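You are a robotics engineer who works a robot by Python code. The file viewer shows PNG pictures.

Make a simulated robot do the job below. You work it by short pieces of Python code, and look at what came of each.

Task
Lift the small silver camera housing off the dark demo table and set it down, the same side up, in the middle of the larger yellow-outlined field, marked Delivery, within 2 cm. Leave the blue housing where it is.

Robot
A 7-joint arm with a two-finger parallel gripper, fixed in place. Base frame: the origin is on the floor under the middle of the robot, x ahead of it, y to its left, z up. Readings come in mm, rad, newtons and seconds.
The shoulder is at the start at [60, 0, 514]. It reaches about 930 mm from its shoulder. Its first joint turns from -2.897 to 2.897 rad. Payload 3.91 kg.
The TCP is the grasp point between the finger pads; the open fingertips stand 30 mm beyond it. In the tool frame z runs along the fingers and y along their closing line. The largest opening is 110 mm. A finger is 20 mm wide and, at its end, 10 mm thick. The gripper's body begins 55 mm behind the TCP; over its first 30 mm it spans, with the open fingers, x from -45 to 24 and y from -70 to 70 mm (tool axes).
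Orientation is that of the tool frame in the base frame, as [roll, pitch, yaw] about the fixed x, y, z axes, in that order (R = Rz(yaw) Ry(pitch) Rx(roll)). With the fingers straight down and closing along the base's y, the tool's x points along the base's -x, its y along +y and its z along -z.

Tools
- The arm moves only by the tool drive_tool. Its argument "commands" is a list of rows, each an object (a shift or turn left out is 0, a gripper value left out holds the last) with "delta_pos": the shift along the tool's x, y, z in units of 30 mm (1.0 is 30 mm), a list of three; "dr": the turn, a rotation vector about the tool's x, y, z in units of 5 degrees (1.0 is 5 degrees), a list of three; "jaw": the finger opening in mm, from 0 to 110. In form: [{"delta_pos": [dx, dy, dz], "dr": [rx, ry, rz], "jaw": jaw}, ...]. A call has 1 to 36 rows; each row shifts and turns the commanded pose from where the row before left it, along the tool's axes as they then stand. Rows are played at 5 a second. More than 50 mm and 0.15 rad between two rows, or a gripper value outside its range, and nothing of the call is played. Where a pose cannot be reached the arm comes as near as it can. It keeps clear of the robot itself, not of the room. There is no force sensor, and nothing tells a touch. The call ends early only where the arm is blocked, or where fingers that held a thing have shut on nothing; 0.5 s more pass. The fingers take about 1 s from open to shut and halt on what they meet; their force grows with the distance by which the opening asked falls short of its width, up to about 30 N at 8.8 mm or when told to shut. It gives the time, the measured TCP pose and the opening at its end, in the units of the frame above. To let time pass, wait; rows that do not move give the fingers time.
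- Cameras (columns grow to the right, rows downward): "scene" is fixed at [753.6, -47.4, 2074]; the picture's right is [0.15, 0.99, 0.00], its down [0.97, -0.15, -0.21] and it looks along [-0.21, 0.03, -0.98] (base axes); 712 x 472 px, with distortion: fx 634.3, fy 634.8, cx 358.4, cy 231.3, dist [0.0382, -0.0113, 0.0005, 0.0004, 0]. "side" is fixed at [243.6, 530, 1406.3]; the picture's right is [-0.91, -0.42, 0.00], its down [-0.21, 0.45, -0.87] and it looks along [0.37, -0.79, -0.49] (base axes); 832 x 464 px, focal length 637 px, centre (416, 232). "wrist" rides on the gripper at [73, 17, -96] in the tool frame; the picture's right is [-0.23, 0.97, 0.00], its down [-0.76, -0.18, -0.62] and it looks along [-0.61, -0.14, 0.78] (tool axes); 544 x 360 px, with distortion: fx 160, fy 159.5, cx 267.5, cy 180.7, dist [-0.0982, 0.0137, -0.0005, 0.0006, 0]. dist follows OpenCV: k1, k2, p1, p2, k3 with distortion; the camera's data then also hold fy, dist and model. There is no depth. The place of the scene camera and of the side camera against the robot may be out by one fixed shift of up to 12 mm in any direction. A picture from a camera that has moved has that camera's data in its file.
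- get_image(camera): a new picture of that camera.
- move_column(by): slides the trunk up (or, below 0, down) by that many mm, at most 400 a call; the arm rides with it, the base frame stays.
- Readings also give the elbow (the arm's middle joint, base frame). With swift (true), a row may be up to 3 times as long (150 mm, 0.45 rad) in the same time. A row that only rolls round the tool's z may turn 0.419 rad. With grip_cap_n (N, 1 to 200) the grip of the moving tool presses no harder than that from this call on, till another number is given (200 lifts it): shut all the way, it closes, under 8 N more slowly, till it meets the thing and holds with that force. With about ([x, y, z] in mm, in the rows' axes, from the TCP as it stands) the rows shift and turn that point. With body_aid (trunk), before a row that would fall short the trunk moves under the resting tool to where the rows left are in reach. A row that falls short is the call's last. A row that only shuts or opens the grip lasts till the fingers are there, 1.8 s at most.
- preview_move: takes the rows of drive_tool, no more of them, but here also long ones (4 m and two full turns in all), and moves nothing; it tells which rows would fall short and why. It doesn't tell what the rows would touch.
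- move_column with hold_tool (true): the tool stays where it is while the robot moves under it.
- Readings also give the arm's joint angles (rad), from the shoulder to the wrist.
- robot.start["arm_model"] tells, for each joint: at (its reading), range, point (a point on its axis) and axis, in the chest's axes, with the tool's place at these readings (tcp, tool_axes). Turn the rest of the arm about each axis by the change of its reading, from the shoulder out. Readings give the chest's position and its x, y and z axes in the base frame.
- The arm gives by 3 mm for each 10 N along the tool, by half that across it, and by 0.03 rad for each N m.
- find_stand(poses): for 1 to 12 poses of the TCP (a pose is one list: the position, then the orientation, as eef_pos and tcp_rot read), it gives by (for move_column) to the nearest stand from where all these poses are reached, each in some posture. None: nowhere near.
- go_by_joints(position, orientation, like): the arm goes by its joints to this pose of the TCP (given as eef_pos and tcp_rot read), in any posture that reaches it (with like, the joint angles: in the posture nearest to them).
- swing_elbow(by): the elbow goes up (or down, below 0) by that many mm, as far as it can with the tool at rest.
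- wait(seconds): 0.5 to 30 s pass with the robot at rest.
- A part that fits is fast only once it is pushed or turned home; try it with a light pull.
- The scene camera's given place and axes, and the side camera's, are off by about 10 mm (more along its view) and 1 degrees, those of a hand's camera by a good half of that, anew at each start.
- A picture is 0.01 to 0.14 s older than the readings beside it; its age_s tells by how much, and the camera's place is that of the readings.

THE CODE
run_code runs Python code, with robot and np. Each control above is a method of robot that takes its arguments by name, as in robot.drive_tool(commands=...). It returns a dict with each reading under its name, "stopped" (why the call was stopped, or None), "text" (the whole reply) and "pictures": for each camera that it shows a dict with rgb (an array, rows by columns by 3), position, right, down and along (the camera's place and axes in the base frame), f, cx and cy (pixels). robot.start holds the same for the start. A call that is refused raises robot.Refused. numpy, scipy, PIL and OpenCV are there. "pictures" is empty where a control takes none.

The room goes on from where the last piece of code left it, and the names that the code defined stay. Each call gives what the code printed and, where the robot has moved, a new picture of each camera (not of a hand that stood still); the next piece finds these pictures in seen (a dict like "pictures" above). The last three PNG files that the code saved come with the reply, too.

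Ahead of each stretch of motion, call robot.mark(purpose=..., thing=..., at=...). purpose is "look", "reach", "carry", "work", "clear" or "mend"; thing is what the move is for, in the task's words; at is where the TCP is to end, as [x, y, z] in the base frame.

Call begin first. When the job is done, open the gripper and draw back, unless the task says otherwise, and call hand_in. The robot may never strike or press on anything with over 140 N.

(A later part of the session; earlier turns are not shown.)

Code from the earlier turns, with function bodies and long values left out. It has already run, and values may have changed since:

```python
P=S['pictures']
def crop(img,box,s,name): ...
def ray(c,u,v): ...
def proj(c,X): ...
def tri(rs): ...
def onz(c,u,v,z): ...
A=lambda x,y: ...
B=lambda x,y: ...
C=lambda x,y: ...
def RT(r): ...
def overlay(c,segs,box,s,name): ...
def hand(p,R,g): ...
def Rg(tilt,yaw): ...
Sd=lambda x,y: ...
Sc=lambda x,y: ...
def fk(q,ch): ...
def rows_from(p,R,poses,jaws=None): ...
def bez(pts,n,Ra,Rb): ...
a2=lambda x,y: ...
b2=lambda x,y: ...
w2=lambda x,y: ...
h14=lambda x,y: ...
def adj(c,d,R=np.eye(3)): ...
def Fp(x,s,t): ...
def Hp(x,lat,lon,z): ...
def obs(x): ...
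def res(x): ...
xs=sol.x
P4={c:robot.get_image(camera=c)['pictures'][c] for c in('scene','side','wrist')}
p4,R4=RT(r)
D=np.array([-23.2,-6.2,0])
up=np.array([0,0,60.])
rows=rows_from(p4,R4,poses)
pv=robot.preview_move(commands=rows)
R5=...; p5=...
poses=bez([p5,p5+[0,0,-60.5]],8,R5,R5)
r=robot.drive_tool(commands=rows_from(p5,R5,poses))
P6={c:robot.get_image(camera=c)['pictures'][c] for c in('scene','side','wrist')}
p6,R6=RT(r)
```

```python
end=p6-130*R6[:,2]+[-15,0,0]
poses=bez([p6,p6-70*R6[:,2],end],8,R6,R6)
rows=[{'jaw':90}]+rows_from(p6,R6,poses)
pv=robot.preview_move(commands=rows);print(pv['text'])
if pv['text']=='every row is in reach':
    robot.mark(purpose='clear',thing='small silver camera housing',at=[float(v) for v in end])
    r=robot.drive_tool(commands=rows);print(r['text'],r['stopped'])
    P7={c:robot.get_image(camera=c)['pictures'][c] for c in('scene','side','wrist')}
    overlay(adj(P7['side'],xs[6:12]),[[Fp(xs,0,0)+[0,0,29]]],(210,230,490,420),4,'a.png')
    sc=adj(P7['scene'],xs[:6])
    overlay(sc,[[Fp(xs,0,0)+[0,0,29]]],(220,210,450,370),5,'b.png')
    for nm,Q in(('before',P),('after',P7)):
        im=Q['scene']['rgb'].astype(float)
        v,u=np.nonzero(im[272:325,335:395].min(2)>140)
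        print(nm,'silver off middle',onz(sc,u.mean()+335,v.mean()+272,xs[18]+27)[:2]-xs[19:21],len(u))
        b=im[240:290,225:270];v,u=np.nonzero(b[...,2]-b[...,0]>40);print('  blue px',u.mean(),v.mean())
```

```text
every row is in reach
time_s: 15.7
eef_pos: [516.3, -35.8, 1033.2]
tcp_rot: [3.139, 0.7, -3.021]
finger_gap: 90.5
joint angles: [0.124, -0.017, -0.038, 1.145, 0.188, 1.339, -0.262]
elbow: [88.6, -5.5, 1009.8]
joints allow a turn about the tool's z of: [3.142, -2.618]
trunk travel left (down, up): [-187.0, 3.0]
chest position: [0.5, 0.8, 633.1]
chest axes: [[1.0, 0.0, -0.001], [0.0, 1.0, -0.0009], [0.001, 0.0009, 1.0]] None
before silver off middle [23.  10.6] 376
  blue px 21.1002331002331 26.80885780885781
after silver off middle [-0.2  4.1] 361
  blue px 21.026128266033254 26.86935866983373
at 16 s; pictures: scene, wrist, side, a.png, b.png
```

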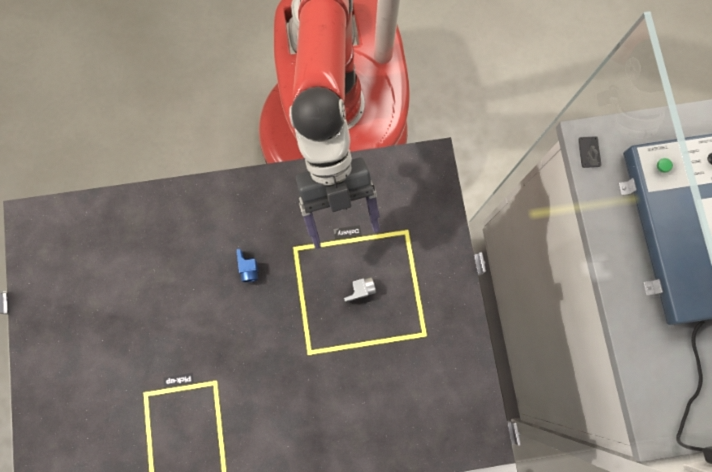

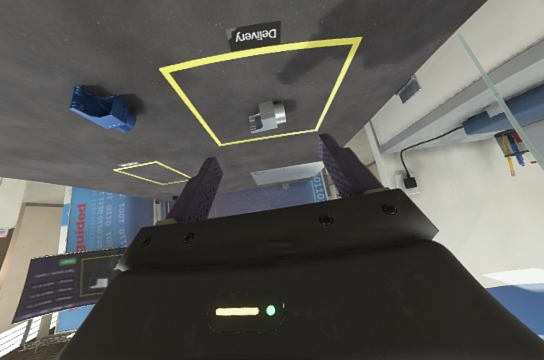

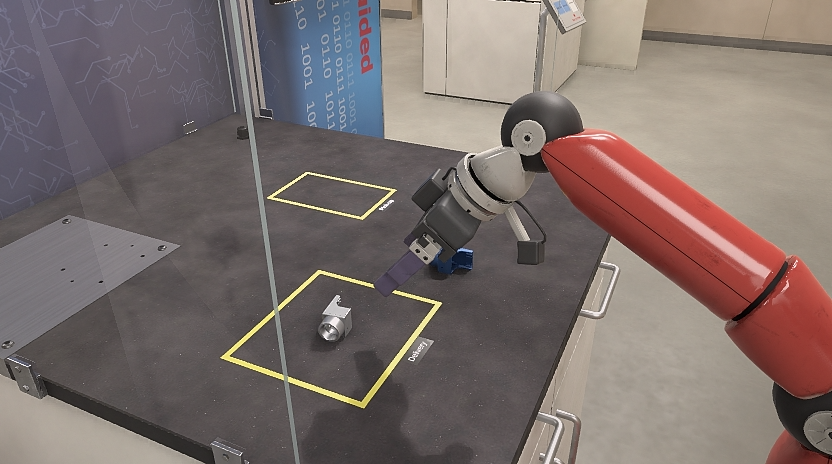

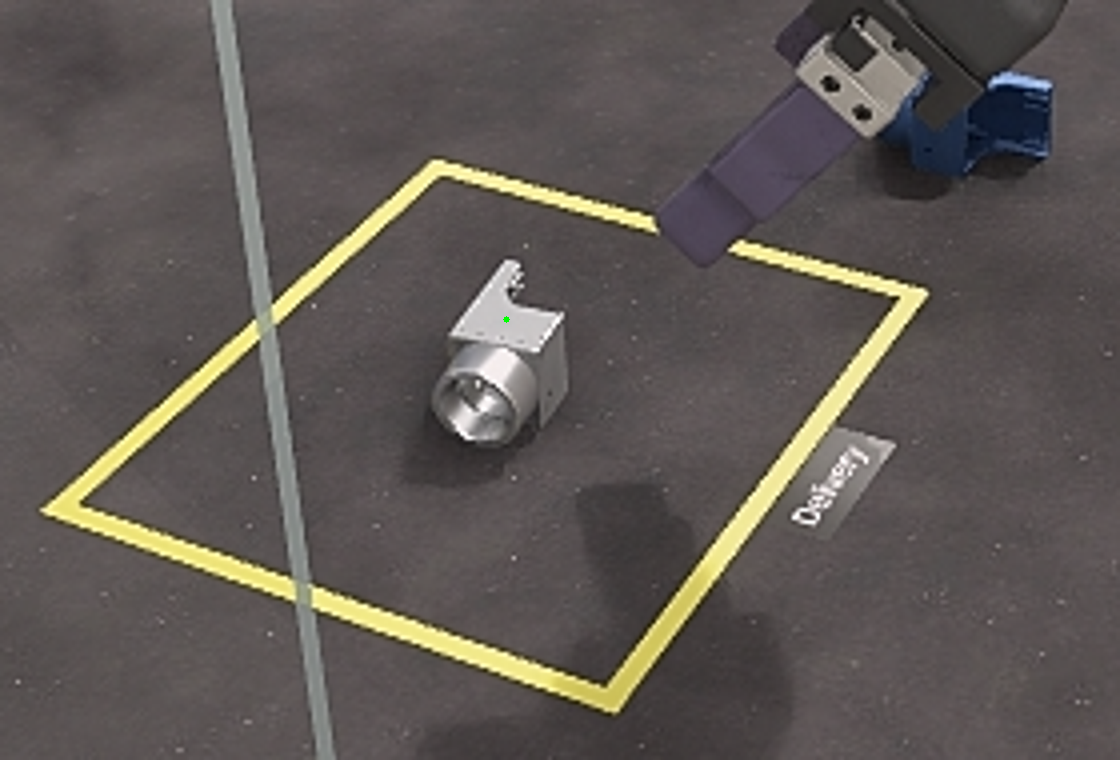

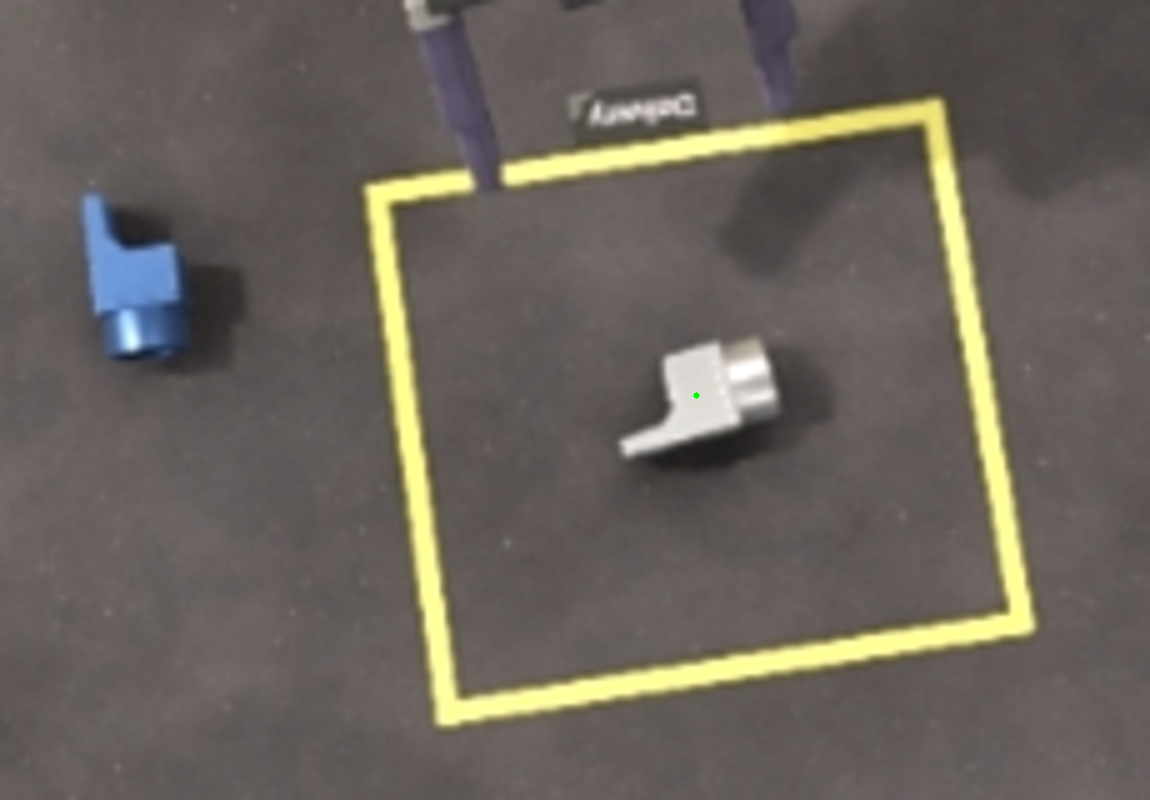

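Request:
hand_in()

```text
Handed in.
```

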